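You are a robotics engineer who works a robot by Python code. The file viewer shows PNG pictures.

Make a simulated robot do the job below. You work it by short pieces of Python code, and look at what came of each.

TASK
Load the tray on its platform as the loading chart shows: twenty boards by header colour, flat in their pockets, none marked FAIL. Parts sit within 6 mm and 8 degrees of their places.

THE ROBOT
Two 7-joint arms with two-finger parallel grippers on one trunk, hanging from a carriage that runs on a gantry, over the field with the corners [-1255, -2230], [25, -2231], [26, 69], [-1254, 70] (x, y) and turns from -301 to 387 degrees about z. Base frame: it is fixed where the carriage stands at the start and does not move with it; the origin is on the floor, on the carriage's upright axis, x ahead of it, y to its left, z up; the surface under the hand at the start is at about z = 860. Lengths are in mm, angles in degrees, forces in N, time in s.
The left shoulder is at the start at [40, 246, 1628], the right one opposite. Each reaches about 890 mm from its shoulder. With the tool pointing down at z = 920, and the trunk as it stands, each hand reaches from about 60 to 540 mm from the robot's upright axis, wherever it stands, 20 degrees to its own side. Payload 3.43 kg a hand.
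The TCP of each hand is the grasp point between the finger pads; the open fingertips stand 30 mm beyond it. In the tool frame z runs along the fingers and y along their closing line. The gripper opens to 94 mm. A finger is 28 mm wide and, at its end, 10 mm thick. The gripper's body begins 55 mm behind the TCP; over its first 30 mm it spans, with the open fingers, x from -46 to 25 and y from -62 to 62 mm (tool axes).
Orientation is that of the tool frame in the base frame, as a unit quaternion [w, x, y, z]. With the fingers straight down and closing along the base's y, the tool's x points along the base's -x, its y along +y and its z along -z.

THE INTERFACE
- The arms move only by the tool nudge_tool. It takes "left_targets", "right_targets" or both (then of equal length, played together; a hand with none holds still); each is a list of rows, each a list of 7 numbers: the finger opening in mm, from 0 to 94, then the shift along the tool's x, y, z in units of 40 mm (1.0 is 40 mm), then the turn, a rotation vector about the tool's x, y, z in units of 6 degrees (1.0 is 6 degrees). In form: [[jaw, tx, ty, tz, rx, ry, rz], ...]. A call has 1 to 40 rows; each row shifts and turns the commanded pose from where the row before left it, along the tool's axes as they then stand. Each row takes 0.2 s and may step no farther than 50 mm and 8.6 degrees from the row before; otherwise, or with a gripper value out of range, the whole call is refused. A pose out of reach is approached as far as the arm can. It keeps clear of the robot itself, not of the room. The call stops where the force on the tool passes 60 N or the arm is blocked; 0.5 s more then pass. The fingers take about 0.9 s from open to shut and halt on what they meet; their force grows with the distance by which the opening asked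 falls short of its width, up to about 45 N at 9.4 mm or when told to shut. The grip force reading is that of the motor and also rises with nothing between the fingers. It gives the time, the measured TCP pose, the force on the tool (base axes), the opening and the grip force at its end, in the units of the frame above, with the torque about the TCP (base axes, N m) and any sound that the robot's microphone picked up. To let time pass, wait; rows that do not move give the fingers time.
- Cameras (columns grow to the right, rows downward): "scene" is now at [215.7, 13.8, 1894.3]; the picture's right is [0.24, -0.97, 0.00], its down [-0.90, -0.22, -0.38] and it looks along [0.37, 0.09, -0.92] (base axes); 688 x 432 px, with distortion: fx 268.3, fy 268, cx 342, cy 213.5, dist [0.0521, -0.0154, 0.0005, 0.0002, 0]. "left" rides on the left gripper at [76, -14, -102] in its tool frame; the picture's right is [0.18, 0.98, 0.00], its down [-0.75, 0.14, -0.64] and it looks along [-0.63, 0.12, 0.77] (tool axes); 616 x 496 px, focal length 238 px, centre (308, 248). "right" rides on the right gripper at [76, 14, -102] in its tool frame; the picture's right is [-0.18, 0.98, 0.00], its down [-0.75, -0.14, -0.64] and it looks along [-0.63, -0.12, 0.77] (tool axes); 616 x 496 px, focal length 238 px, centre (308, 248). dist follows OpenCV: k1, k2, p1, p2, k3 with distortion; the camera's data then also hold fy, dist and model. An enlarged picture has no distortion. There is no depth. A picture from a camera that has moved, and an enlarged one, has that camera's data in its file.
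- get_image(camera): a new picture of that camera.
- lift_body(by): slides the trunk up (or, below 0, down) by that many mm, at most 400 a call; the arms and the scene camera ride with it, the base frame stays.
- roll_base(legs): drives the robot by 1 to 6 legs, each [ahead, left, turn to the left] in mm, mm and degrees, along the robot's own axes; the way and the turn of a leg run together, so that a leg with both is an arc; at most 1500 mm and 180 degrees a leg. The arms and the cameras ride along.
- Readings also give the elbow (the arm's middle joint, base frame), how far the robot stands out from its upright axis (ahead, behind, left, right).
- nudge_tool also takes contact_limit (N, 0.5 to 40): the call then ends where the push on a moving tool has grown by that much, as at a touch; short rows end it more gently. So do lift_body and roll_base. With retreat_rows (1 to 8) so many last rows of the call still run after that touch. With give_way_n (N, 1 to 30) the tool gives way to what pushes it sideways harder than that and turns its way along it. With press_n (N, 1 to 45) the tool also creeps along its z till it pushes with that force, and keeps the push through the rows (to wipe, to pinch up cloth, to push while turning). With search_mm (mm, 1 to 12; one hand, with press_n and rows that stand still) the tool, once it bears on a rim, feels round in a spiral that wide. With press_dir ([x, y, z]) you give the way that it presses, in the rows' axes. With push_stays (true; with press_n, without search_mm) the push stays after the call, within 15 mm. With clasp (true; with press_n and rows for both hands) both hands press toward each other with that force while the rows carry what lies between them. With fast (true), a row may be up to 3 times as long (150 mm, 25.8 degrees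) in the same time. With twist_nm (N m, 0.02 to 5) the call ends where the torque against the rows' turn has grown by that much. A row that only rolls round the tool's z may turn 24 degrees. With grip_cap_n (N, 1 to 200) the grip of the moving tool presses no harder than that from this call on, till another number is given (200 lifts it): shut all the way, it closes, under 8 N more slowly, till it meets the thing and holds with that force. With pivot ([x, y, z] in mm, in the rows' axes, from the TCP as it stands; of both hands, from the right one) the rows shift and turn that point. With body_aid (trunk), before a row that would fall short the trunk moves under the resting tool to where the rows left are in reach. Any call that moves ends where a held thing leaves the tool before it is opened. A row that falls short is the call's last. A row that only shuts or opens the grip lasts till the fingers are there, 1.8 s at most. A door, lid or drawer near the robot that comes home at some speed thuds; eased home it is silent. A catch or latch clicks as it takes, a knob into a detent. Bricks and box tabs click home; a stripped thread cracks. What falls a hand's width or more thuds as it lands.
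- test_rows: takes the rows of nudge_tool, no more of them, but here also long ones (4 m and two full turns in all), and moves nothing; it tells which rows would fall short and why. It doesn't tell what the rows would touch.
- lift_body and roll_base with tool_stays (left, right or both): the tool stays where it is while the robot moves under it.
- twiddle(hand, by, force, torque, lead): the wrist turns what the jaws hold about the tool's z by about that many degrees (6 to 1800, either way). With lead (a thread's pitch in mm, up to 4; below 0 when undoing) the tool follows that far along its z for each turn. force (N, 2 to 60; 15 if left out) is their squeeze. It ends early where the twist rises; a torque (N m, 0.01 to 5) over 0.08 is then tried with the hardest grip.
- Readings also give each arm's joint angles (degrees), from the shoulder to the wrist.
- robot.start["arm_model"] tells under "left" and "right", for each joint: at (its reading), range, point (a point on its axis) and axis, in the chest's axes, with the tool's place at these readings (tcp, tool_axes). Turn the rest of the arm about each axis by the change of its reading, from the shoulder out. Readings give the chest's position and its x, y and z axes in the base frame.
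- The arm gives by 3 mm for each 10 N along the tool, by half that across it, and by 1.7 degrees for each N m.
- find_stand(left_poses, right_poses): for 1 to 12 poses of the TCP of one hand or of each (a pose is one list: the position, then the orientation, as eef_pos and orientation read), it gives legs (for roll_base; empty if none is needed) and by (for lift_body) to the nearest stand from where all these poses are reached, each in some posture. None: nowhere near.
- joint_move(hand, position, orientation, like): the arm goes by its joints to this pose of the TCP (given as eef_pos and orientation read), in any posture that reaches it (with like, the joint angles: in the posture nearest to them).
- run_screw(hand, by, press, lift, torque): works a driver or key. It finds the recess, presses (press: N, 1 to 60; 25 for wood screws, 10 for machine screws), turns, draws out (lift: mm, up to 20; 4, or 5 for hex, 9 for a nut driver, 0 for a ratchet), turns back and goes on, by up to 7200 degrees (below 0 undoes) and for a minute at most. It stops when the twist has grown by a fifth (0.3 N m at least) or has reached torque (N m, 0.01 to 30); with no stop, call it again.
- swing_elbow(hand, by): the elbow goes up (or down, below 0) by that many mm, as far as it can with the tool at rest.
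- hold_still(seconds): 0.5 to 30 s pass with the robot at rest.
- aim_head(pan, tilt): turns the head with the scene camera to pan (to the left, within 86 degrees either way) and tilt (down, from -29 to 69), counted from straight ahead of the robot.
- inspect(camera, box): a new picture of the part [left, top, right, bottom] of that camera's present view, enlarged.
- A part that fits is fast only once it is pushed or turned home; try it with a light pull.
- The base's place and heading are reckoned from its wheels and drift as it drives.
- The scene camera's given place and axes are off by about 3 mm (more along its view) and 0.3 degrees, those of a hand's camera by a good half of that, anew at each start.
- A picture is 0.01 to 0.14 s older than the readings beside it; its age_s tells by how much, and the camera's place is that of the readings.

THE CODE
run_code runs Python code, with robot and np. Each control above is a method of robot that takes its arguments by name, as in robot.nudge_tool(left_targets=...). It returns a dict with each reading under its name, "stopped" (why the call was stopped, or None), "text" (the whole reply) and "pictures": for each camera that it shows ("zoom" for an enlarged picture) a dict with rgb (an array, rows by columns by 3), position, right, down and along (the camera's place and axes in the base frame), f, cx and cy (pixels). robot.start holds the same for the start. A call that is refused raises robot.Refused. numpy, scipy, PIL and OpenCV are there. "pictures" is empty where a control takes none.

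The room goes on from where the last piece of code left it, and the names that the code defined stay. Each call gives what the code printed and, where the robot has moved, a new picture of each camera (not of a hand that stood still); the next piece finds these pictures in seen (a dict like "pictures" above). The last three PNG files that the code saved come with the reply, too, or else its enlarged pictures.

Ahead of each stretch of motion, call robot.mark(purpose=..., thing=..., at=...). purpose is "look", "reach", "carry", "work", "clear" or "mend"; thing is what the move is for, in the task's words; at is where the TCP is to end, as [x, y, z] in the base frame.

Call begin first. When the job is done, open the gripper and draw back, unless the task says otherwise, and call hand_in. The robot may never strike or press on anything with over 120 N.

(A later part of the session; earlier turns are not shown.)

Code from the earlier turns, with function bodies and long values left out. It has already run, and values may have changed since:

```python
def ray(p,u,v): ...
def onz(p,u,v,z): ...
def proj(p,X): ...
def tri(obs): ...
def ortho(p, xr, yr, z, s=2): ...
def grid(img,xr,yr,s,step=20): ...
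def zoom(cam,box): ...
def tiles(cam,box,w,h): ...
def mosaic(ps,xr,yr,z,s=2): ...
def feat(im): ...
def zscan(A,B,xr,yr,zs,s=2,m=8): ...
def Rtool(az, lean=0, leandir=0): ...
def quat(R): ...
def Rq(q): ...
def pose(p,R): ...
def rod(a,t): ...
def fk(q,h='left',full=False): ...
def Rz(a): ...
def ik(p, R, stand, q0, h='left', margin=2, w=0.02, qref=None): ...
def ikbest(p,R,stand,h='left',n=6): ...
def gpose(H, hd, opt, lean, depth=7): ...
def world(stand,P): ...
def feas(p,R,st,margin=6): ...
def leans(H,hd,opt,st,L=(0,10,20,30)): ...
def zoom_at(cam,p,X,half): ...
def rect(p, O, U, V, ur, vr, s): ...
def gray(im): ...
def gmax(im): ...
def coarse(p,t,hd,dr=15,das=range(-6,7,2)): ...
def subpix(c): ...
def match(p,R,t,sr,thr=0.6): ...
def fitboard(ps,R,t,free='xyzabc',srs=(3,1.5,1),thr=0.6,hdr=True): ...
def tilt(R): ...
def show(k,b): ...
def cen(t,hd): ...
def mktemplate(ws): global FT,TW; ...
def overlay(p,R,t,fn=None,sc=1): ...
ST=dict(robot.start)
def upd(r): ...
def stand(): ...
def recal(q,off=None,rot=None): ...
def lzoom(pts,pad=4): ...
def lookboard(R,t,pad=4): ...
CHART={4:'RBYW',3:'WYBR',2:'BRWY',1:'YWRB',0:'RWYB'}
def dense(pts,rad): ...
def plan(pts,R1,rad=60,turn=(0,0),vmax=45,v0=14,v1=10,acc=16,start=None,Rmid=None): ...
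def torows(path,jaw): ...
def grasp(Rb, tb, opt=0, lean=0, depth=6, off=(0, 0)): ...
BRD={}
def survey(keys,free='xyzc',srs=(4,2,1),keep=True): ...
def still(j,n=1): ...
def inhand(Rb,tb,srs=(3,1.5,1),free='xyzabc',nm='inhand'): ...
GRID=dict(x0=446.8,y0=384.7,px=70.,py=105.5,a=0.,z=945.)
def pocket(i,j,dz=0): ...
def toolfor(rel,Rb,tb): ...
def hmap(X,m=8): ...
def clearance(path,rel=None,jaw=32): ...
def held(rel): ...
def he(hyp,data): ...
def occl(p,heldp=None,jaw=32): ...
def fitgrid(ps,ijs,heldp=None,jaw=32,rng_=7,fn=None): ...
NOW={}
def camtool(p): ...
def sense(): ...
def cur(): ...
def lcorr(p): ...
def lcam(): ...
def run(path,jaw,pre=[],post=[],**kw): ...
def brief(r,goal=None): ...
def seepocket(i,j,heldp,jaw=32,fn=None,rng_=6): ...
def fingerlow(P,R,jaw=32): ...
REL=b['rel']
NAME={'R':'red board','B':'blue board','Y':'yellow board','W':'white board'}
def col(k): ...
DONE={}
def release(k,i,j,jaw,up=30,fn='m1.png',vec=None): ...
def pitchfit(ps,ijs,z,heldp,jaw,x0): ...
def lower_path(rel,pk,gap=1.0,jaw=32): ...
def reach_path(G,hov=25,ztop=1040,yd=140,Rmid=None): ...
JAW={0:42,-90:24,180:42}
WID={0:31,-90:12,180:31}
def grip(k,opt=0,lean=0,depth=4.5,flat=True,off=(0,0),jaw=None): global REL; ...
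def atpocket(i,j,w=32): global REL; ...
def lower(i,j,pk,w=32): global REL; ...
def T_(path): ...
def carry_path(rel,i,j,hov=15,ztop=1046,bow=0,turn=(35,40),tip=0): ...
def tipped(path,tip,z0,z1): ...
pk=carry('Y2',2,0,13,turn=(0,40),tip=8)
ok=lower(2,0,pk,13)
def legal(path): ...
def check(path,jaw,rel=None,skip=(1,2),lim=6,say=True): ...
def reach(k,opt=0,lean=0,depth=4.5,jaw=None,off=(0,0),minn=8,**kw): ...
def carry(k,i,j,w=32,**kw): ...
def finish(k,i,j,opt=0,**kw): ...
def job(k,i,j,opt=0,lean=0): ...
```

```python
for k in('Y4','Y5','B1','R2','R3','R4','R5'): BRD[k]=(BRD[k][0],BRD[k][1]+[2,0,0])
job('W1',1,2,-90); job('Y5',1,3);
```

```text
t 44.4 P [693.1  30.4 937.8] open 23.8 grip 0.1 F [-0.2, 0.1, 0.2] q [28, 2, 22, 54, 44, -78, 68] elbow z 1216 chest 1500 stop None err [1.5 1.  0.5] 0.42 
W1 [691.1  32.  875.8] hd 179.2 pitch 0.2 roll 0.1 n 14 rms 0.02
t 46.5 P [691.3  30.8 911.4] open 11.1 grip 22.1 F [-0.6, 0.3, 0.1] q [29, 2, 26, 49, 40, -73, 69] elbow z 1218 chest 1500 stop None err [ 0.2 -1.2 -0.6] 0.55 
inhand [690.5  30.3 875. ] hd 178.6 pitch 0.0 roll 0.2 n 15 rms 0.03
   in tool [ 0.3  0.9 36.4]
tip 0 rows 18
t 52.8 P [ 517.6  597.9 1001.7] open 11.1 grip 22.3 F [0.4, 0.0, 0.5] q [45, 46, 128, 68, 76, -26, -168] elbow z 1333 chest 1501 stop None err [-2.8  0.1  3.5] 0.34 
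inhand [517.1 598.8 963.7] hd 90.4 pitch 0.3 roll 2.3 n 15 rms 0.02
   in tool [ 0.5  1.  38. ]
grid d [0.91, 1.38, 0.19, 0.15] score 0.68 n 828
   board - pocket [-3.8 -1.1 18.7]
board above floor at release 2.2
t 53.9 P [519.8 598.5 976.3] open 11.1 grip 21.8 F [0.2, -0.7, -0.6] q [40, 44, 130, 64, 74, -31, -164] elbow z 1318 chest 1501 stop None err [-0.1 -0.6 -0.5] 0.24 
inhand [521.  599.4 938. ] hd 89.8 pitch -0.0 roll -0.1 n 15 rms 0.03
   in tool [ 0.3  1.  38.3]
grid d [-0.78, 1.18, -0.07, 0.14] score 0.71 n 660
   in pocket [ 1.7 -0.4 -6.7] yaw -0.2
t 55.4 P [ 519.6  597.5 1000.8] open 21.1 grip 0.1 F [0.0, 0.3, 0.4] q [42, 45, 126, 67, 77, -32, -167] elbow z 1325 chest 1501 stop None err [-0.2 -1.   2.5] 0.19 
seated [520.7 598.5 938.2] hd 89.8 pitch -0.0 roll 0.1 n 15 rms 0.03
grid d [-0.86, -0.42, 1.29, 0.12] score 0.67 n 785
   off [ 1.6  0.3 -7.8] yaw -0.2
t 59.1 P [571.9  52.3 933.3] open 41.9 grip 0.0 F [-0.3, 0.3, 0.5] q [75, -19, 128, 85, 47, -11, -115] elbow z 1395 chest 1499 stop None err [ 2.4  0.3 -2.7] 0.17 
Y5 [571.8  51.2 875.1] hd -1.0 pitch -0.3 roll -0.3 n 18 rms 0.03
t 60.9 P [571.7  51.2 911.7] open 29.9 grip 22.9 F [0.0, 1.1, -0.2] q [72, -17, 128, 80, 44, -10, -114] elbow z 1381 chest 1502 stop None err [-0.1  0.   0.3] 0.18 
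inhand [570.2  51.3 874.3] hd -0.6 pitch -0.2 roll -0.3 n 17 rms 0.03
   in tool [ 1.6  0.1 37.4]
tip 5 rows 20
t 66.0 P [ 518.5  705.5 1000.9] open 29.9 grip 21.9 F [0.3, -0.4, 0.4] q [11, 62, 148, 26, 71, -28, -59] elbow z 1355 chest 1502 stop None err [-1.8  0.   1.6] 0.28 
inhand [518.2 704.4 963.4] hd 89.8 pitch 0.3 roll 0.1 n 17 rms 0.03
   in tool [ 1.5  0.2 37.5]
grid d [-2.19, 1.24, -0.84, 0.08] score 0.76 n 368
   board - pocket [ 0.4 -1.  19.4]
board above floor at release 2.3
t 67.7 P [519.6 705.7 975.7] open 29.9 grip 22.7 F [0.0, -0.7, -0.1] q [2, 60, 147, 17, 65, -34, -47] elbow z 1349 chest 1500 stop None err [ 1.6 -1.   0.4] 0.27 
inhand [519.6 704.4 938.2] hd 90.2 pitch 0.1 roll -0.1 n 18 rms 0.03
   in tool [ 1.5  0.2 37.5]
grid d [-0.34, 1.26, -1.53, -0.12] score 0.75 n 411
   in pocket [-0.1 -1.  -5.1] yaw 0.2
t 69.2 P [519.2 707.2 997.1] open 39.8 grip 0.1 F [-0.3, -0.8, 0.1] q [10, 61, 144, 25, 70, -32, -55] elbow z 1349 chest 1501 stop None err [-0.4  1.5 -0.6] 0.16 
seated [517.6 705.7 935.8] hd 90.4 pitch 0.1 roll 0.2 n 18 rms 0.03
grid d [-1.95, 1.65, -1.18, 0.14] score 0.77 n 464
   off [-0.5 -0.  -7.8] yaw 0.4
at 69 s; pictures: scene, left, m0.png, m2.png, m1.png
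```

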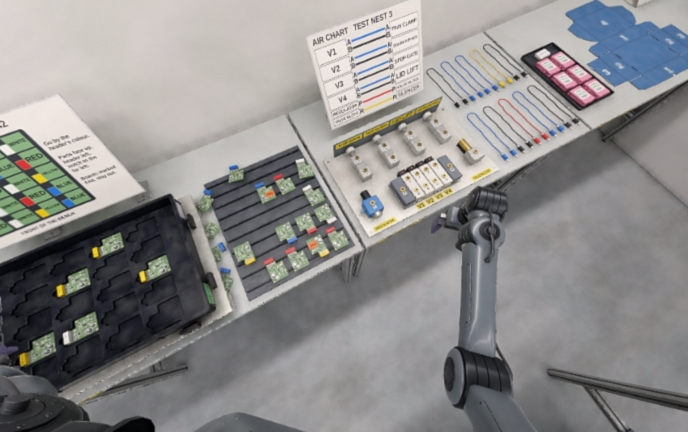

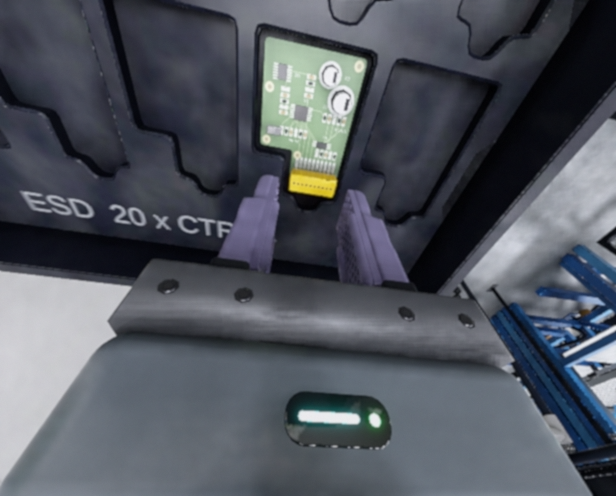

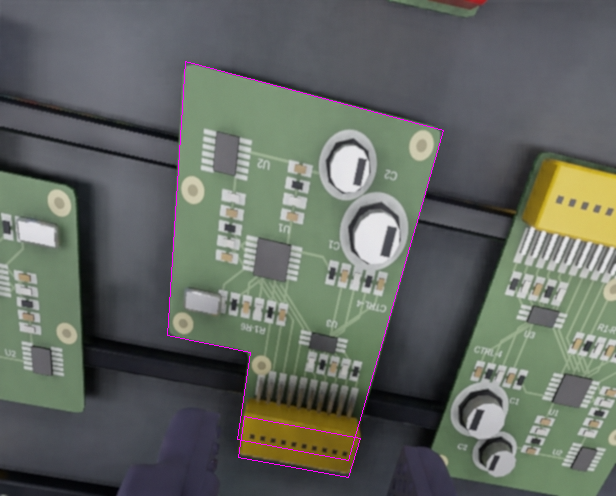

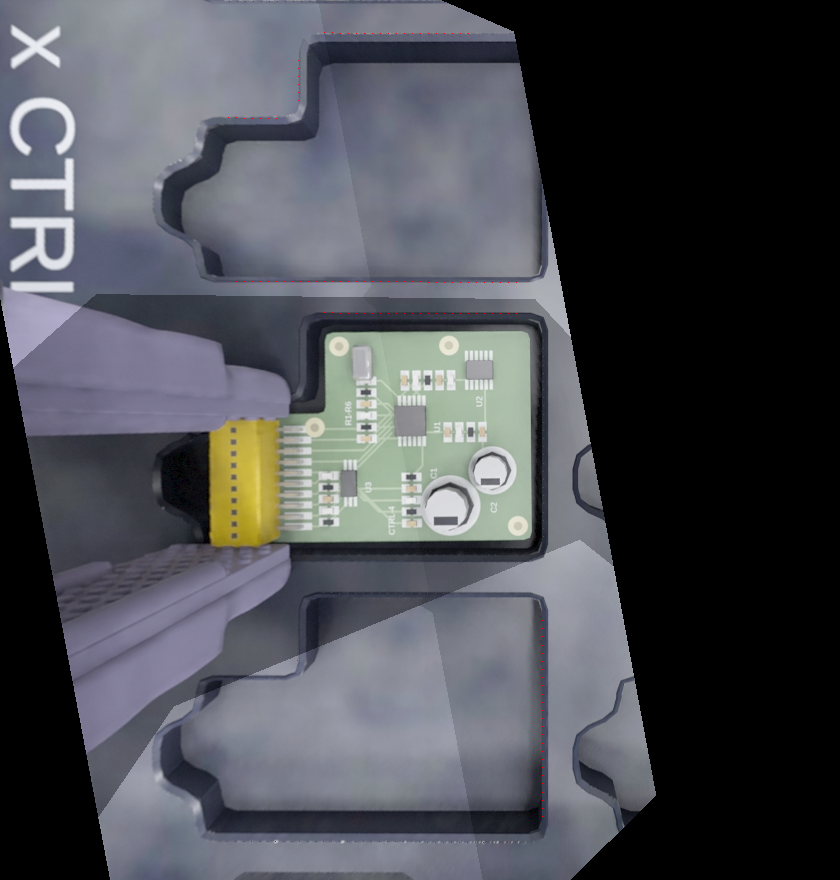

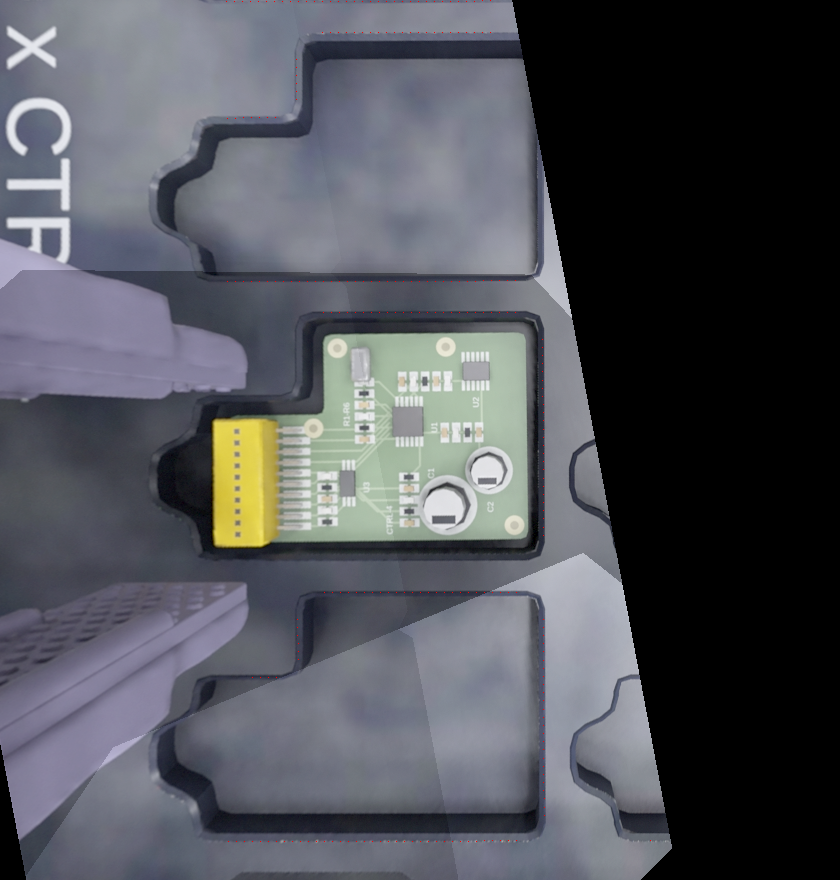

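```python
st=stand(); qn=np.array(ST['left_joint angles']); print(st,qn)
def follow(path,q,st,margin=3):
    qs=[]
    for P,R in path:
        q,e,a=ik(P,R,st,q,margin=margin,w=0.02); qs.append(np.r_[q,e,a])
    return np.array(qs)
def cyc(k,i,j,opt,q,start,st,lean=0):
    G=grasp(*BRD[k],opt,lean,4.5); rel=(G[1].T@BRD[k][0],G[1].T@(BRD[k][1]-G[0]))
    sv=dict(NOW); NOW['P'],NOW['R']=start
    p1=reach_path(G)+[G]; NOW['P'],NOW['R']=G
    p2=carry_path(rel,i,j); T=toolfor(rel,*pocket(i,j,-5)); NOW.update(sv)
    a=follow(p1,q,st); b_=follow(p2+[T],a[-1,:7],st); al=np.vstack([a,b_])
    print(k,(i,j),opt,'pick',np.round(a[-1,:7]).astype(int),'place',np.round(b_[-1,:7]).astype(int),'maxerr %.1f'%al[:,7].max(),'maxstep %d'%np.abs(np.diff(al[:,:7],axis=0)).max(),'J6min %d'%al[:,5].min())
    return b_[-1,:7],p2[-1]
print('elbow out, end grip')
q,s0=qn,cur()
for k,i,j in [('R2',0,3),('R4',2,2),('W4',0,2),('R3',3,0),('Y4',0,1),('R5',1,1),('B1',0,0)]: q,s0=cyc(k,i,j,0,q,s0,st)
print('elbow down, chest 1530')
st2=st[:3]+(1530,); q=ik(*cur(),st,[10,35,85,45,15,-84,15])[0]; print(q); s0=cur()
for k,i,j,o in [('R2',0,3,-90),('R4',2,2,0),('W4',0,2,-90),('R3',3,0,0),('Y4',0,1,-90),('R5',1,1,0),('B1',0,0,-90)]: q,s0=cyc(k,i,j,o,q,s0,st2)
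SC=robot.get_image(camera='scene')['pictures']['scene']
zoom('scene',[0,180,330,400]);
```

```text
(23.6, 66.1, np.float64(-42.16693063772754), 1500.8) [  9.6  60.9 144.5  25.1  70.3 -32.2 -55.3]
elbow out, end grip
R2 (0, 3) 0 pick [ 76 -20 144  62  37  13  79] place [ 11  54 144  41  73 -38 -67] maxerr 26.3 maxstep 16 J6min -38
R4 (2, 2) 0 pick [  79  -20  144   84   39   -5 -115] place [ 52  57 144  50  62  -3 -74] maxerr 24.3 maxstep 13 J6min -39
W4 (0, 2) 0 pick [ 71 -20 144  42  35  26  90] place [ 50  53 143  77  66 -18 -95] maxerr 30.4 maxstep 14 J6min -24
R3 (3, 0) 0 pick [  79  -20  144   95   35  -15 -121] place [ 83  37 141  75  43   6 -75] maxerr 9.7 maxstep 10 J6min -29
Y4 (0, 1) 0 pick [ 78 -13 144  97  34 -17  52] place [ 57  33 132  95  70 -29 -91] maxerr 0.0 maxstep 14 J6min -29
R5 (1, 1) 0 pick [ 71 -20 144  45  39  25 -91] place [ 75  45 139  89  52 -10 -93] maxerr 39.1 maxstep 15 J6min -30
B1 (0, 0) 0 pick [ 79 -20 144  78  36   0  69] place [ 68  20 134 109  62 -31 -87] maxerr 18.3 maxstep 16 J6min -30
elbow down, chest 1530
[ -4.6  33.7 100.   53.1  19.3 -86.6  14.6]
R2 (0, 3) -90 pick [ 13  -8  -5  64  29 -76 110] place [ -9  25 109  56  -3 -83 -62] maxerr 0.0 maxstep 14 J6min -102
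R4 (2, 2) 0 pick [ -5   0  -2  85   2 -81  42] place [  4  26  86  57  19 -83  27] maxerr 0.0 maxstep 10 J6min -102
W4 (0, 2) -90 pick [ 26 -12  -5  44  26 -69 119] place [ -2   8 101  81   1 -90 -59] maxerr 0.0 maxstep 15 J6min -102
R3 (3, 0) 0 pick [-12  -2   8  93   3 -80  30] place [  9  12  59  73  25 -88  48] maxerr 0.0 maxstep 10 J6min -102
Y4 (0, 1) -90 pick [ -8  -9  19  91  30 -79  82] place [  0  -6  91  97   4 -91 -52] maxerr 0.0 maxstep 13 J6min -102
R5 (1, 1) 0 pick [ 17  -6 -14  59   7 -76  51] place [  0   4  78  87  30 -91  24] maxerr 0.0 maxstep 11 J6min -103
B1 (0, 0) -90 pick [  4  -6   0  76  32 -78 101] place [ -5 -18  75 108   7 -90 -41] maxerr 0.0 maxstep 16 J6min -102
at 69 s; pictures: 376_zoom.png
```

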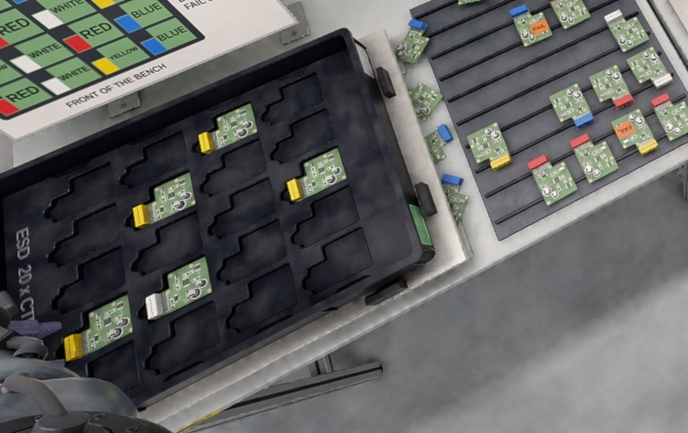

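```python
robot.mark(purpose='reach',thing='red board',at=[504,-122,911])
r=upd(robot.lift_body(by=30)); sense(); brief(r)
st=stand(); q=ik(*cur(),st,[10,35,85,45,15,-84,15])[0]; ez=world(st,fk(q,full=True)[2][3])[2]; print(q,ez)
r=upd(robot.swing_elbow(hand='left',by=float(ez-r['left_elbow'][2]-5))); sense(); brief(r)
```

```text
t 70.2 P [ 518.7  706.7 1026.6] open 39.8 grip 0.0 F [0.1, 0.6, -0.1] q [10, 60, 142, 26, 71, -34, -55] elbow z 1377 chest 1529 stop None 
[ -4.6  33.5 100.   53.7  19.3 -86.9  14.5] 1264.2217245313034
t 72.1 P [ 519.6  706.3 1027.8] open 39.8 grip 0.0 F [0.5, -0.3, 0.6] q [-3, 36, 99, 50, 31, -85, 4] elbow z 1271 chest 1531 stop None
at 72 s; pictures: scene, right, left
```

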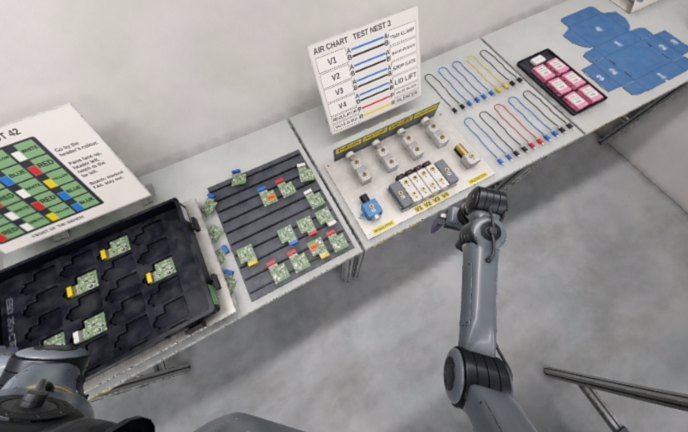

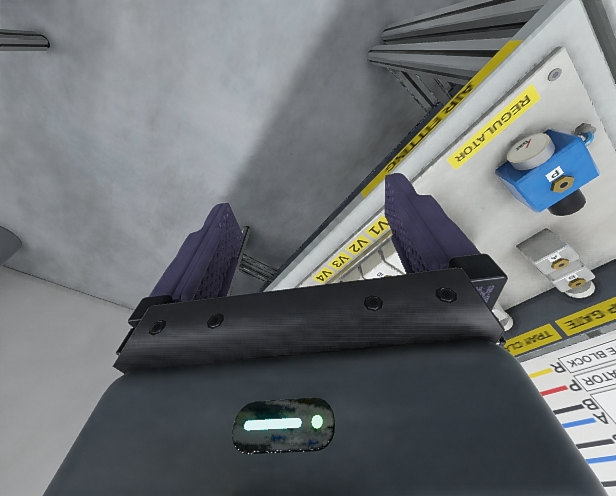

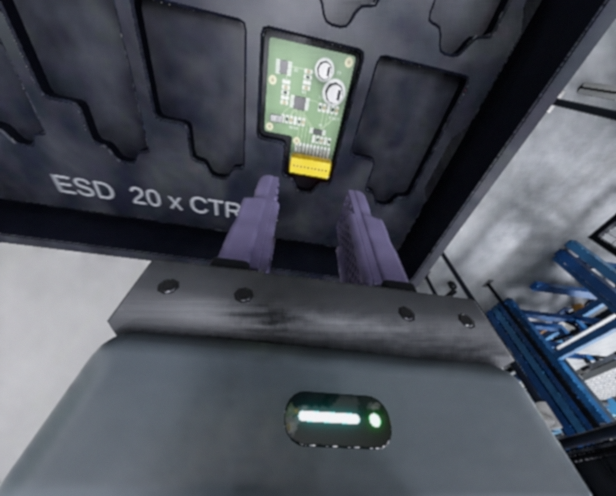

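```python
_check=check
def safe(path,say=False):
    qs=follow(path,np.array(ST['left_joint angles']),stand())
    bad=((qs[:,6]>-80)&(qs[:,6]<22)&(qs[:,5]<-96.5))|(qs[:,5]<-110)|(qs[:,7]>1)
    bad[0]=False
    if say and bad.any(): print('MODEL',np.round(qs[bad]).astype(int).tolist())
    return not bad.any()
def check(path,jaw,rel=None,skip=(1,2),lim=6,say=True):
    return safe(path,say) and _check(path,jaw,rel,skip,lim,say)
DEPTH=5.5
def grip(k,opt=0,lean=0,depth=None,flat=True,off=(0,0),jaw=None):
    global REL
    Rb,tb=BRD[k]; jaw=JAW[opt] if jaw is None else jaw; depth=DEPTH if depth is None else depth
    if flat: Rb=Rz(np.degrees(np.arctan2(Rb[1,0],Rb[0,0])))
    G=grasp(Rb,tb,opt,lean,depth,off); robot.mark(purpose='reach',thing=NAME[col(k)],at=G[0].tolist())
    path=plan([G[0]-G[1][:,2]*12,G[0]],G[1],rad=8,turn=(0,8),v0=12,v1=6,acc=8)
    r=run(path,jaw,post=still(0),grip_cap_n=30)
    b=inhand(Rb,tb,srs=(4,2,1)); REL=b['rel']
    assert abs(r['left_opening']-WID[opt])<2.8 and b['n']>=7 and b['rms']<.15
    return b
def lower_path(rel,pk,gap=1.0,jaw=32):
    Rp,tp=pk[:2]; T=toolfor(rel,Rp,tp+[0,0,-8.2+.5]); dz=max(0,tp[2]+gap-fingerlow(*T,jaw)); E=T[0]+[0,0,dz]
    print('board above floor at release %.1f'%(dz+.5)); P,R=cur()
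    zm=min(P[2]-2,T[0][2]+16)
    return plan([[E[0],E[1],zm],E],T[1],rad=5,turn=(0,10),v0=9,v1=5,acc=5)
job('R2',0,3,-90);
```

```text
t 77.0 P [ 502.7 -123.1  936. ] open 24.0 grip 0.1 F [-0.3, 0.0, 0.1] q [14, -11, -4, 66, 47, -77, 93] elbow z 1217 chest 1532 stop None err [-1.8 -1.1  0. ] 0.25 
R2 [ 503.2 -120.5  875.4] hd 177.8 pitch -0.0 roll 0.2 n 14 rms 0.02
t 79.4 P [ 503.4 -120.2  911.1] open 11.2 grip 26.7 F [0.1, 0.2, 0.7] q [14, -10, -2, 62, 37, -74, 98] elbow z 1216 chest 1531 stop None err [0.1 0.4 0.4] 0.33 
inhand [ 502.5 -121.   875.6] hd 177.9 pitch -0.0 roll 0.1 n 15 rms 0.03
   in tool [ 0.8  0.9 35.5]
CHECK [-10, 6, 36, 63, 76, 86, 97, 107, 114, 82, 19, 19, 23, 55, 53, 50, 48, 47, 45, 44, 43, 32, 19, 9] left hand would fall short: row 10 (row 10: the arm would meet the robot's body; short by 6.0 mm and 1.0 degrees; another posture of the arm
Traceback (most recent call last):
  File "code43", line 27, in <module>
    job('R2',0,3,-90);
    ~~~^^^^^^^^^^^^^^
  File "code39", line 41, in job
    reach(k,opt,lean); grip(k,opt,lean); return finish(k,i,j,opt)
                                                ~~~~~~^^^^^^^^^^^
  File "code39", line 36, in finish
    w=WID[opt]+1; pk=carry(k,i,j,w,**kw)
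                     ~~~~~^^^^^^^^^^^^^^
  File "code39", line 30, in carry
    else: raise RuntimeError('no path')
          ^^^^^^^^^^^^^^^^^^^^^^^^^^^^^
RuntimeError: no path
at 79 s; pictures: scene, left, m0.png
```

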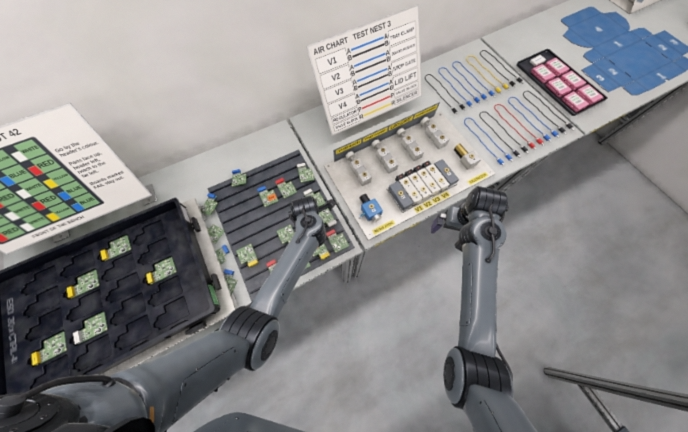

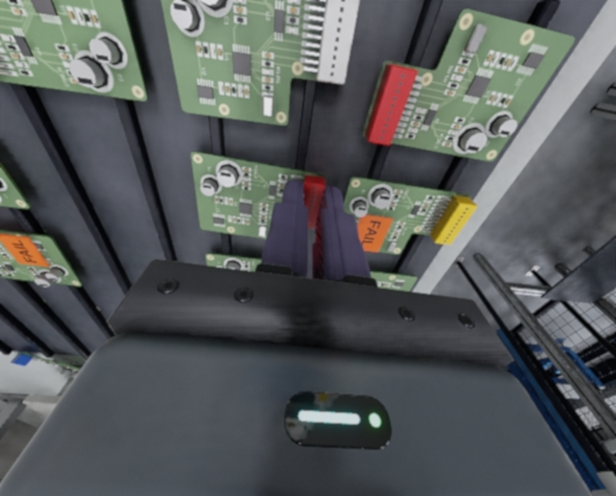

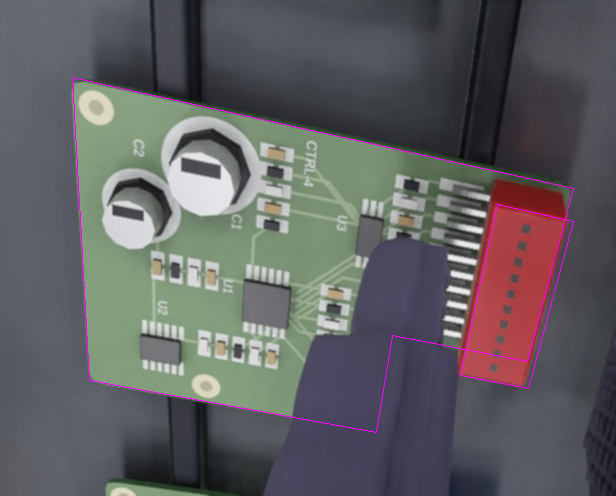

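```python
for kw in [dict(bow=b_,tip=t_) for b_ in(0,40,80) for t_ in(0,5,8)]:
    path=carry_path(REL,0,3,**kw); qs=follow(path,np.array(ST['left_joint angles']),stand())
    print(kw,len(path),safe(path),legal(path),'J2min %d J6min %d'%(qs[:,1].min(),qs[:,5].min()),T_(path))
```

```text
{'bow': 0, 'tip': 0} 24 False True J2min -11 J6min -102 row 15, 16, 17, 18, 19, 20 (row 15: the arm would meet the robot's body; short by 29.0 mm and 4.0 degrees; another postu
{'bow': 0, 'tip': 5} 25 False True J2min -15 J6min -97 every row is in reach
{'bow': 0, 'tip': 8} 25 True True J2min -18 J6min -96 row 12 (row 12: the arm would meet the robot's body; short by 41.0 mm and 6.0 degrees; another posture of the arm reache
{'bow': 40, 'tip': 0} 24 False True J2min -10 J6min -102 row 15, 16, 17, 18, 19, 20 (row 15: the arm would meet the robot's body; short by 8.0 mm and 1.0 degrees; another postur
{'bow': 40, 'tip': 5} 25 False True J2min -11 J6min -97 every row is in reach
{'bow': 40, 'tip': 8} 25 True True J2min -14 J6min -96 every row is in reach
{'bow': 80, 'tip': 0} 24 False True J2min -10 J6min -102 row 16, 17, 18, 19, 20 (row 16: the arm would meet the robot's body; short by 39.0 mm and 4.0 degrees; another posture o
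{'bow': 80, 'tip': 5} 25 False True J2min -10 J6min -97 every row is in reach
{'bow': 80, 'tip': 8} 25 True True J2min -10 J6min -95 every row is in reach
at 79 s; pictures: scene
```

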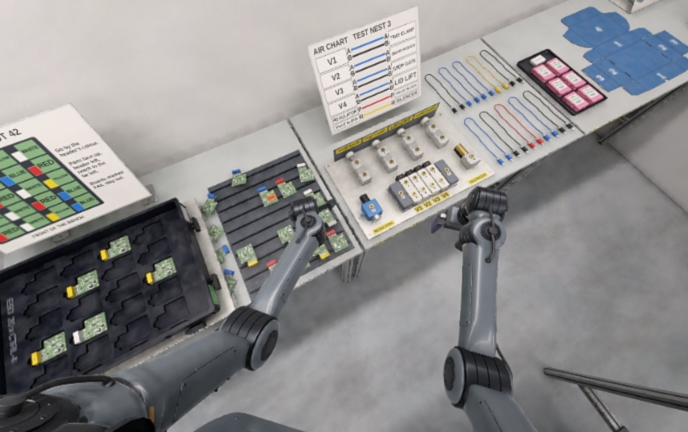

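```python
def safe(path,say=False):
    qs=follow(path,np.array(ST['left_joint angles']),stand())
    j2=min(-13,qs[0,1]-1.5,qs[-1,1]-1.5)
    bad=((qs[:,6]>-80)&(qs[:,6]<22)&(qs[:,5]<-96.5))|(qs[:,5]<-110)|(qs[:,7]>1)|(qs[:,1]<j2)
    bad[0]=False
    if say and bad.any(): print('MODEL',np.round(qs[bad]).astype(int).tolist())
    return not bad.any()
VAR=[(0,0),(0,5),(30,0),(0,8),(30,5),(60,0),(30,8),(60,5),(60,8),(90,8),(0,12),(60,12),(90,12)]
def carry(k,i,j,w=32,var=None,**kw):
    assert CHART[i][3-j]==col(k) and (i,j) not in DONE
    var=VAR if var is None else var
    for bow,tip in var:
        path=carry_path(REL,i,j,tip=tip,bow=bow,**kw)
        if check(path,0,REL,say=(bow,tip)==var[-1]): break
    else: raise RuntimeError('no path')
    print('bow',bow,'tip',tip,'rows',len(path)-1)
    robot.mark(purpose='carry',thing=NAME[col(k)],at=(path[-1][0]-[0,0,23]).tolist()); r=run(path,0)
    assert r['stopped'] is None
    return atpocket(i,j,w)
def reach_path(G,hov=25,ztop=1036,yd=140,Rmid=None,bow=0):
    P,R=cur(); E=G[0]-G[1][:,2]*hov
    f=lambda y: P[0]+(E[0]-P[0])*np.clip((y-P[1])/(E[1]-P[1]),0,1)
    y1=max(P[1]-90,320); A=E-G[1][:,2]*55
    pts=[[f(y1)+bow*(.8 if y1<340 else .3),y1,ztop]]+([[f(270)+bow,270,ztop]] if bow and y1>340 else [])
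    if E[1]<yd-70: pts+=[[f(yd)+bow*.8,yd,ztop],A,E]
    else: pts+=[[A[0]+bow*.5,min(A[1],yd),ztop],E]
    return plan(pts,G[1],rad=60,turn=(10,40),v0=18,Rmid=Rmid,vmax=44)
def reach(k,opt=0,lean=0,depth=4.5,jaw=None,off=(0,0),minn=8,var=None,**kw):
    G=grasp(*BRD[k],opt,lean,depth,off); jaw=JAW[opt] if jaw is None else jaw; var=VAR if var is None else var
    for bow,tip in var:
        path=reach_path(G,bow=bow,**kw)
        if tip: path=tipped(path,tip,985,1032)
        if check(path,jaw,say=(bow,tip)==var[-1]): break
    else: raise RuntimeError('no path')
    print('bow',bow,'tip',tip,'rows',len(path)-1)
    robot.mark(purpose='reach',thing=NAME[col(k)],at=G[0].tolist()); r=run(path,jaw); assert r['stopped'] is None
    R0,t0=BRD[k]; p=lookboard(R0,t0,8); b=fitboard([p],R0,t0,'xyzabc',srs=(6,3,1.5,1)); show(k,b)
    if b: overlay(p,b['R'],b['t'],'m0.png')
    assert b and b['n']>=minn and b['rms']<0.15
    BRD[k]=(b['R'],b['t']); return b
finish('R2',0,3,-90,var=[(60,8),(80,8)]);
```

```text
bow 60 tip 8 rows 24
t 84.7 P [452.5 703.5 996.9] open 11.2 grip 26.7 F [-0.1, 0.1, -0.5] q [-8, 25, 109, 60, -6, -86, -59] elbow z 1243 chest 1531 stop None err [ 1.8  0.3 -0.4] 0.38 
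inhand [451.7 704.4 961.4] hd 89.7 pitch 0.0 roll 0.2 n 15 rms 0.03
   in tool [ 0.8  1.  35.5]
grid d [-2.01, 2.31, 0.48, -0.0] score 0.80 n 222
   board - pocket [ 3.7 -2.  16.2]
board above floor at release 4.0
t 85.7 P [449.1 705.5 975.5] open 11.2 grip 26.1 F [-0.5, 0.6, -0.5] q [-9, 26, 109, 55, -6, -82, -59] elbow z 1242 chest 1531 stop None err [ 0.4 -0.1 -1.1] 0.18 
inhand [448.4 706.4 939.9] hd 90.2 pitch 0.1 roll 0.1 n 15 rms 0.03
   in tool [ 0.7  1.  35.6]
grid d [0.17, 0.07, -1.68, -0.24] score 0.79 n 149
   in pocket [-1.8  2.2 -3.3] yaw 0.2
t 87.6 P [448.1 706.9 997.9] open 20.8 grip 0.1 F [0.2, -0.2, 0.4] q [-9, 25, 109, 60, -6, -86, -59] elbow z 1242 chest 1531 stop None err [-1.   1.4  0.5] 0.10 
seated [447.  707.8 936. ] hd 90.2 pitch -0.1 roll 0.2 n 15 rms 0.02
grid d [-1.94, 1.64, -1.06, 0.04] score 0.80 n 262
   off [-1.1  2.1 -7.7] yaw 0.2
at 88 s; pictures: scene, left, m2.png, m1.png
```

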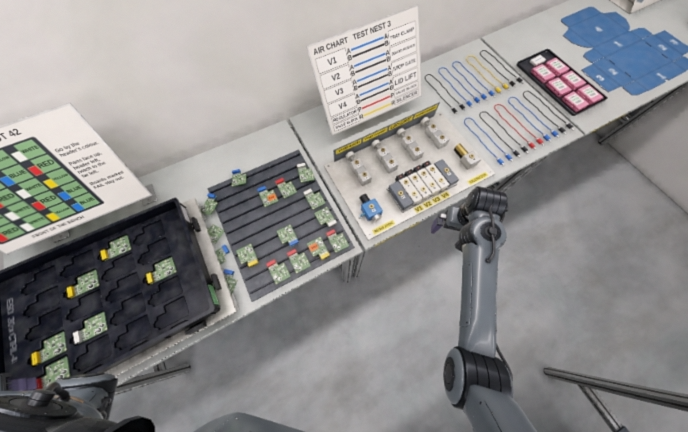

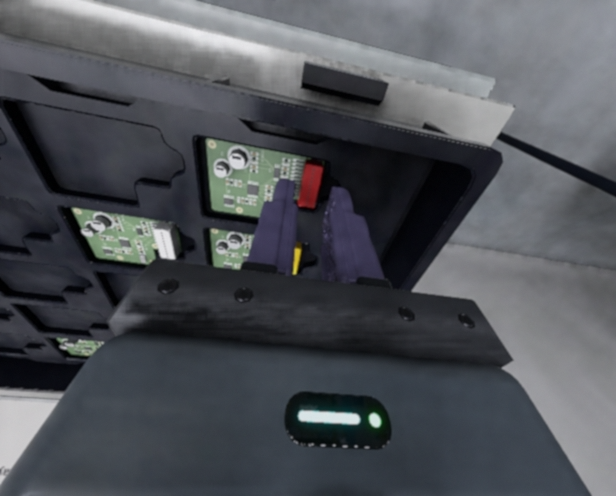

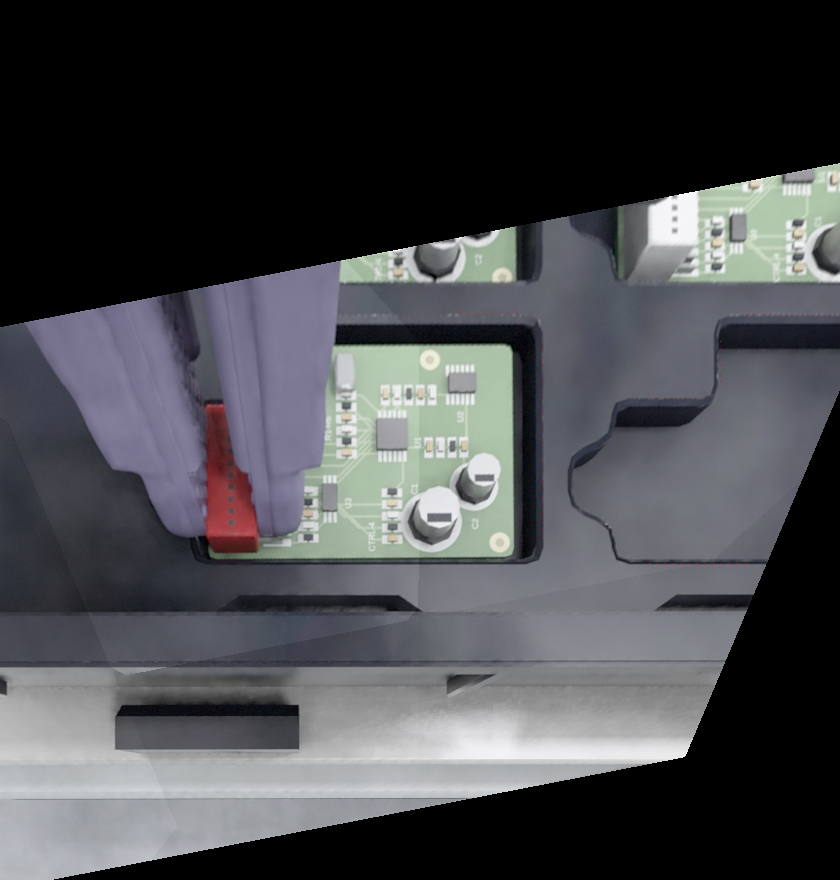

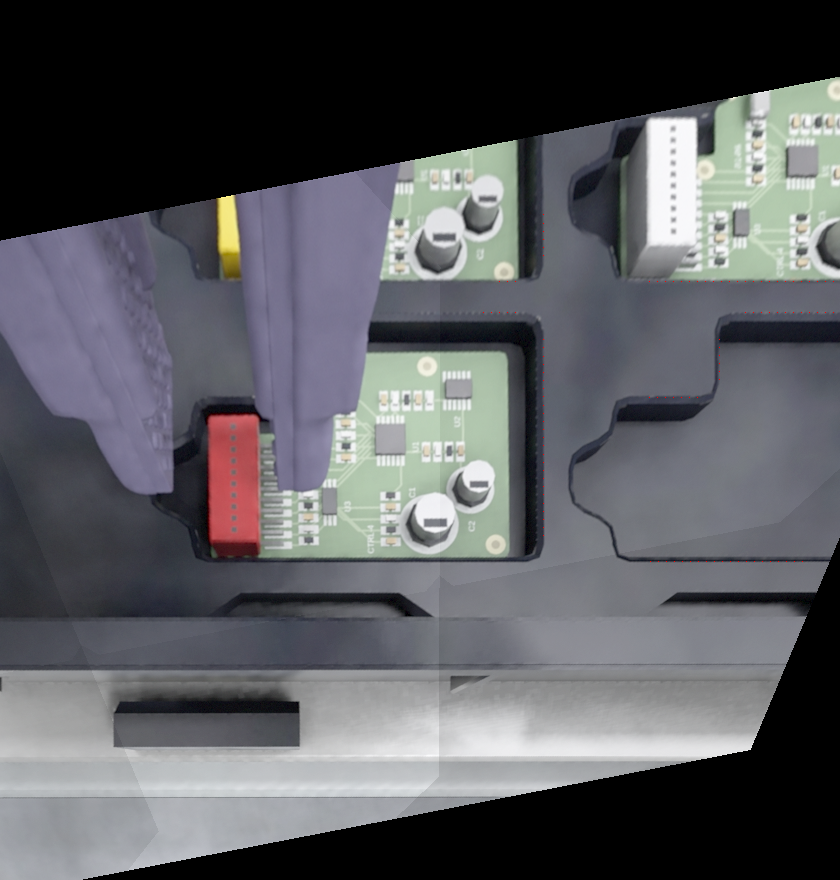

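```python
GRID.update(x0=449.3,y0=387.4,px=70.2,py=105.85,a=0.1,z=944.2)
def lower(i,j,pk,w=32):
    global REL
    assert pk[2]>0.45
    pr=pocket(i,j)[1]; assert np.abs(pk[1]-pr).max()<4.5
    pk=(Rz(90.1),0.6*pk[1]+0.4*pr)
    r=run(lower_path(REL,pk,jaw=w,gap=1.2),0)
    b=inhand(*held(REL)); REL=b['rel']; pk=seepocket(i,j,(b['R'],b['t']),w,fn='m2.png',rng_=3); d=b['t']-pk[1]; print('   in pocket',d,'yaw %.1f'%(b['hd']-90))
    return abs(d[0])<2.3 and abs(d[1])<2.3 and d[2]<-1.0 and abs(b['hd']-90)<2 and max(np.abs(tilt(b['R'])))<2.5
job('R4',2,2);
```

```text
bow 90 tip 8 rows 21
t 92.2 P [478.2 -26.1 937.1] open 41.7 grip 0.0 F [0.6, -1.1, -0.7] q [-5, -1, -4, 90, 17, -84, 29] elbow z 1191 chest 1531 stop None err [ 3.7 -2.1  1.1] 0.50 
R4 [477.2 -26.1 873.7] hd 0.0 pitch -0.2 roll -0.4 n 18 rms 0.03
t 94.1 P [476.7 -25.3 910.5] open 29.9 grip 26.0 F [0.6, -0.3, -0.2] q [-4, -2, -2, 84, 16, -80, 28] elbow z 1188 chest 1531 stop None err [-0.6  0.8  1.4] 0.38 
inhand [475.9 -25.2 875.4] hd -0.1 pitch -0.5 roll -0.5 n 17 rms 0.04
   in tool [ 0.7  0.1 35.1]
bow 0 tip 8 rows 19
t 98.4 P [586.3 601.  995.5] open 29.9 grip 26.3 F [0.0, -0.1, -0.8] q [4, 27, 84, 59, 29, -86, 19] elbow z 1240 chest 1531 stop None err [-3.5  1.2 -0.8] 0.31 
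inhand [585.9 600.6 960.6] hd 90.4 pitch 0.2 roll 0.2 n 17 rms 0.03
   in tool [ 0.6  0.1 34.9]
grid d [-0.01, -1.02, -1.17, 0.01] score 0.64 n 683
   board - pocket [-3.4  2.3 17.6]
board above floor at release 4.8
t 99.2 P [589.4 599.6 976.7] open 29.9 grip 25.5 F [-0.5, 0.2, 0.1] q [6, 28, 86, 54, 27, -82, 19] elbow z 1247 chest 1531 stop None err [-0.2  0.4  1.7] 0.16 
inhand [589.2 599.1 941.8] hd 89.9 pitch -0.1 roll -0.1 n 17 rms 0.03
   in tool [ 0.6  0.1 34.9]
grid d [-0.1, -0.64, -2.15, 0.13] score 0.60 n 536
   in pocket [-0.1  0.4 -0.2] yaw -0.1
Traceback (most recent call last):
  File "code46", line 11, in <module>
    job('R4',2,2);
    ~~~^^^^^^^^^^
  File "code39", line 41, in job
    reach(k,opt,lean); grip(k,opt,lean); return finish(k,i,j,opt)
                                                ~~~~~~^^^^^^^^^^^
  File "code39", line 37, in finish
    ok=lower(i,j,pk,w); assert ok
                               ^^
AssertionError
at 99 s; pictures: scene, left, m0.png, m2.png
```

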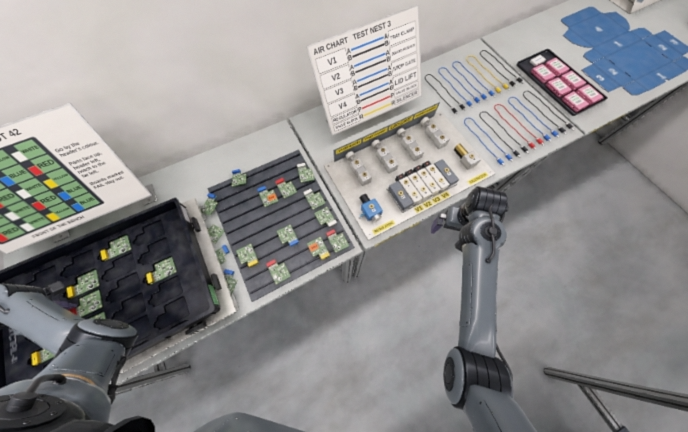

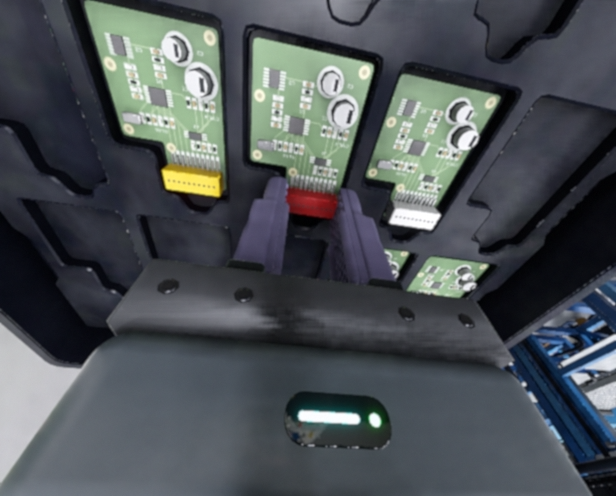

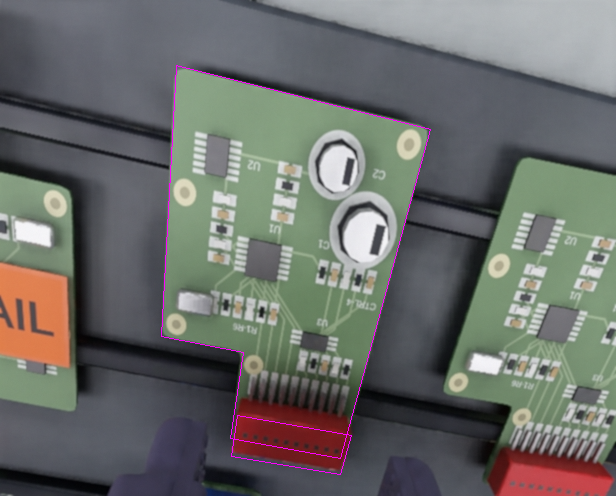

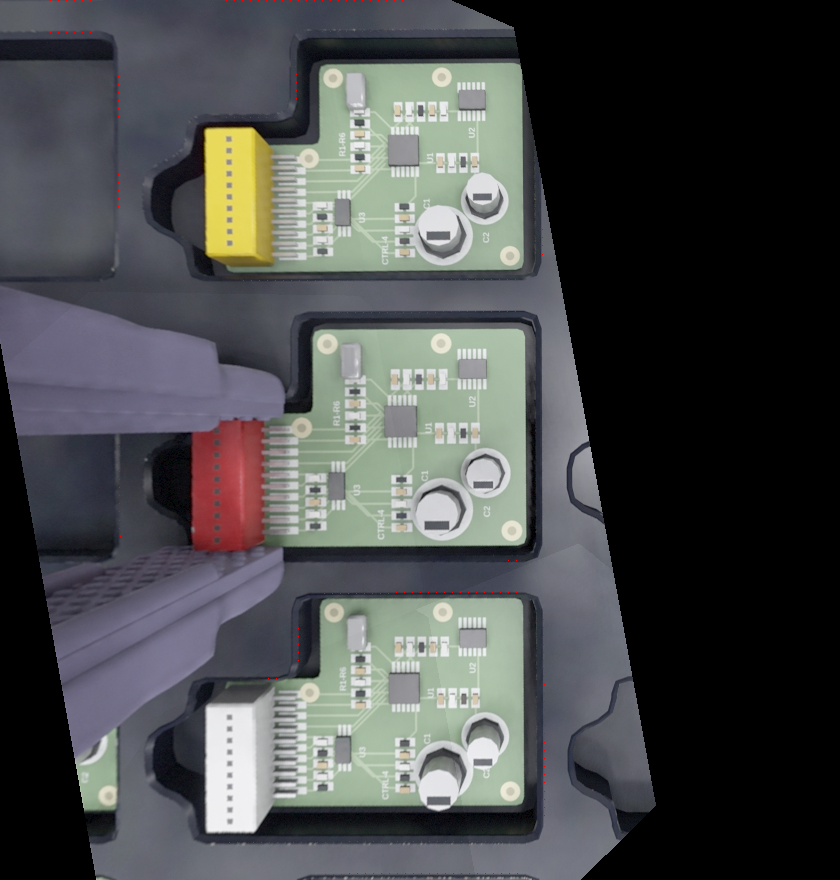

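```python
release('R4',2,2,40,up=22)
DEPTH=5.0
def lower(i,j,pk,w=32):
    global REL
    assert pk[2]>0.45
    pr=pocket(i,j)[1]; assert np.abs(pk[1]-pr).max()<4.5
    pk=(Rz(90.1),0.6*pk[1]+0.4*pr)
    r=run(lower_path(REL,pk,jaw=w,gap=1.0),0)
    b=inhand(*held(REL)); REL=b['rel']; pk=seepocket(i,j,(b['R'],b['t']),w,fn='m2.png',rng_=3); d=b['t']-pk[1]; print('   in pocket',d,'yaw %.1f'%(b['hd']-90))
    return abs(d[0])<2.3 and abs(d[1])<2.3 and b['t'][2]<943 and abs(b['hd']-90)<2 and max(np.abs(tilt(b['R'])))<2.5
job('W4',0,2,-90);
```

```text
t 100.5 P [589.3 598.7 998.1] open 40.0 grip 0.1 F [-0.1, -0.4, -0.4] q [5, 27, 84, 59, 29, -86, 18] elbow z 1245 chest 1531 stop None err [-0.1 -0.9 -0.6] 0.05 
seated [589.2 598.  936. ] hd 89.9 pitch 0.0 roll -0.0 n 18 rms 0.03
grid d [-0.28, -1.73, -0.73, 0.31] score 0.63 n 756
   off [ 0.1  0.4 -7.4] yaw -0.1
bow 0 tip 0 rows 22
t 105.5 P [ 504.  -200.9  935. ] open 23.8 grip 0.0 F [-0.1, 0.6, -0.3] q [26, -14, -4, 47, 37, -72, 109] elbow z 1250 chest 1531 stop None err [-0.3 -0.6 -1.5] 0.31 
W4 [ 502.9 -199.8  875. ] hd -178.6 pitch 0.1 roll 0.2 n 14 rms 0.02
t 107.5 P [ 505.  -198.8  908.8] open 11.1 grip 29.1 F [0.4, -0.3, -0.8] q [28, -15, -1, 42, 33, -66, 110] elbow z 1255 chest 1531 stop None err [ 2.1  1.  -2. ] 0.21 
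inhand [ 504.1 -197.9  873.4] hd -178.9 pitch 0.0 roll -0.0 n 15 rms 0.03
   in tool [-1.   0.9 35.4]
CHECK [-12, 5, 35, 60, 71, 79, 87, 96, 105, 112, 87, 23, 19, 21, 22, 53, 50, 48, 46, 44, 33, 19, 9] every row is in reach
Traceback (most recent call last):
  File "code47", line 12, in <module>
    job('W4',0,2,-90);
    ~~~^^^^^^^^^^^^^^
  File "code39", line 41, in job
    reach(k,opt,lean); grip(k,opt,lean); return finish(k,i,j,opt)
                                                ~~~~~~^^^^^^^^^^^
  File "code39", line 36, in finish
    w=WID[opt]+1; pk=carry(k,i,j,w,**kw)
                     ~~~~~^^^^^^^^^^^^^^
  File "code45", line 16, in carry
    else: raise RuntimeError('no path')
          ^^^^^^^^^^^^^^^^^^^^^^^^^^^^^
RuntimeError: no path
at 108 s; pictures: scene, left, m1.png, m0.png
```

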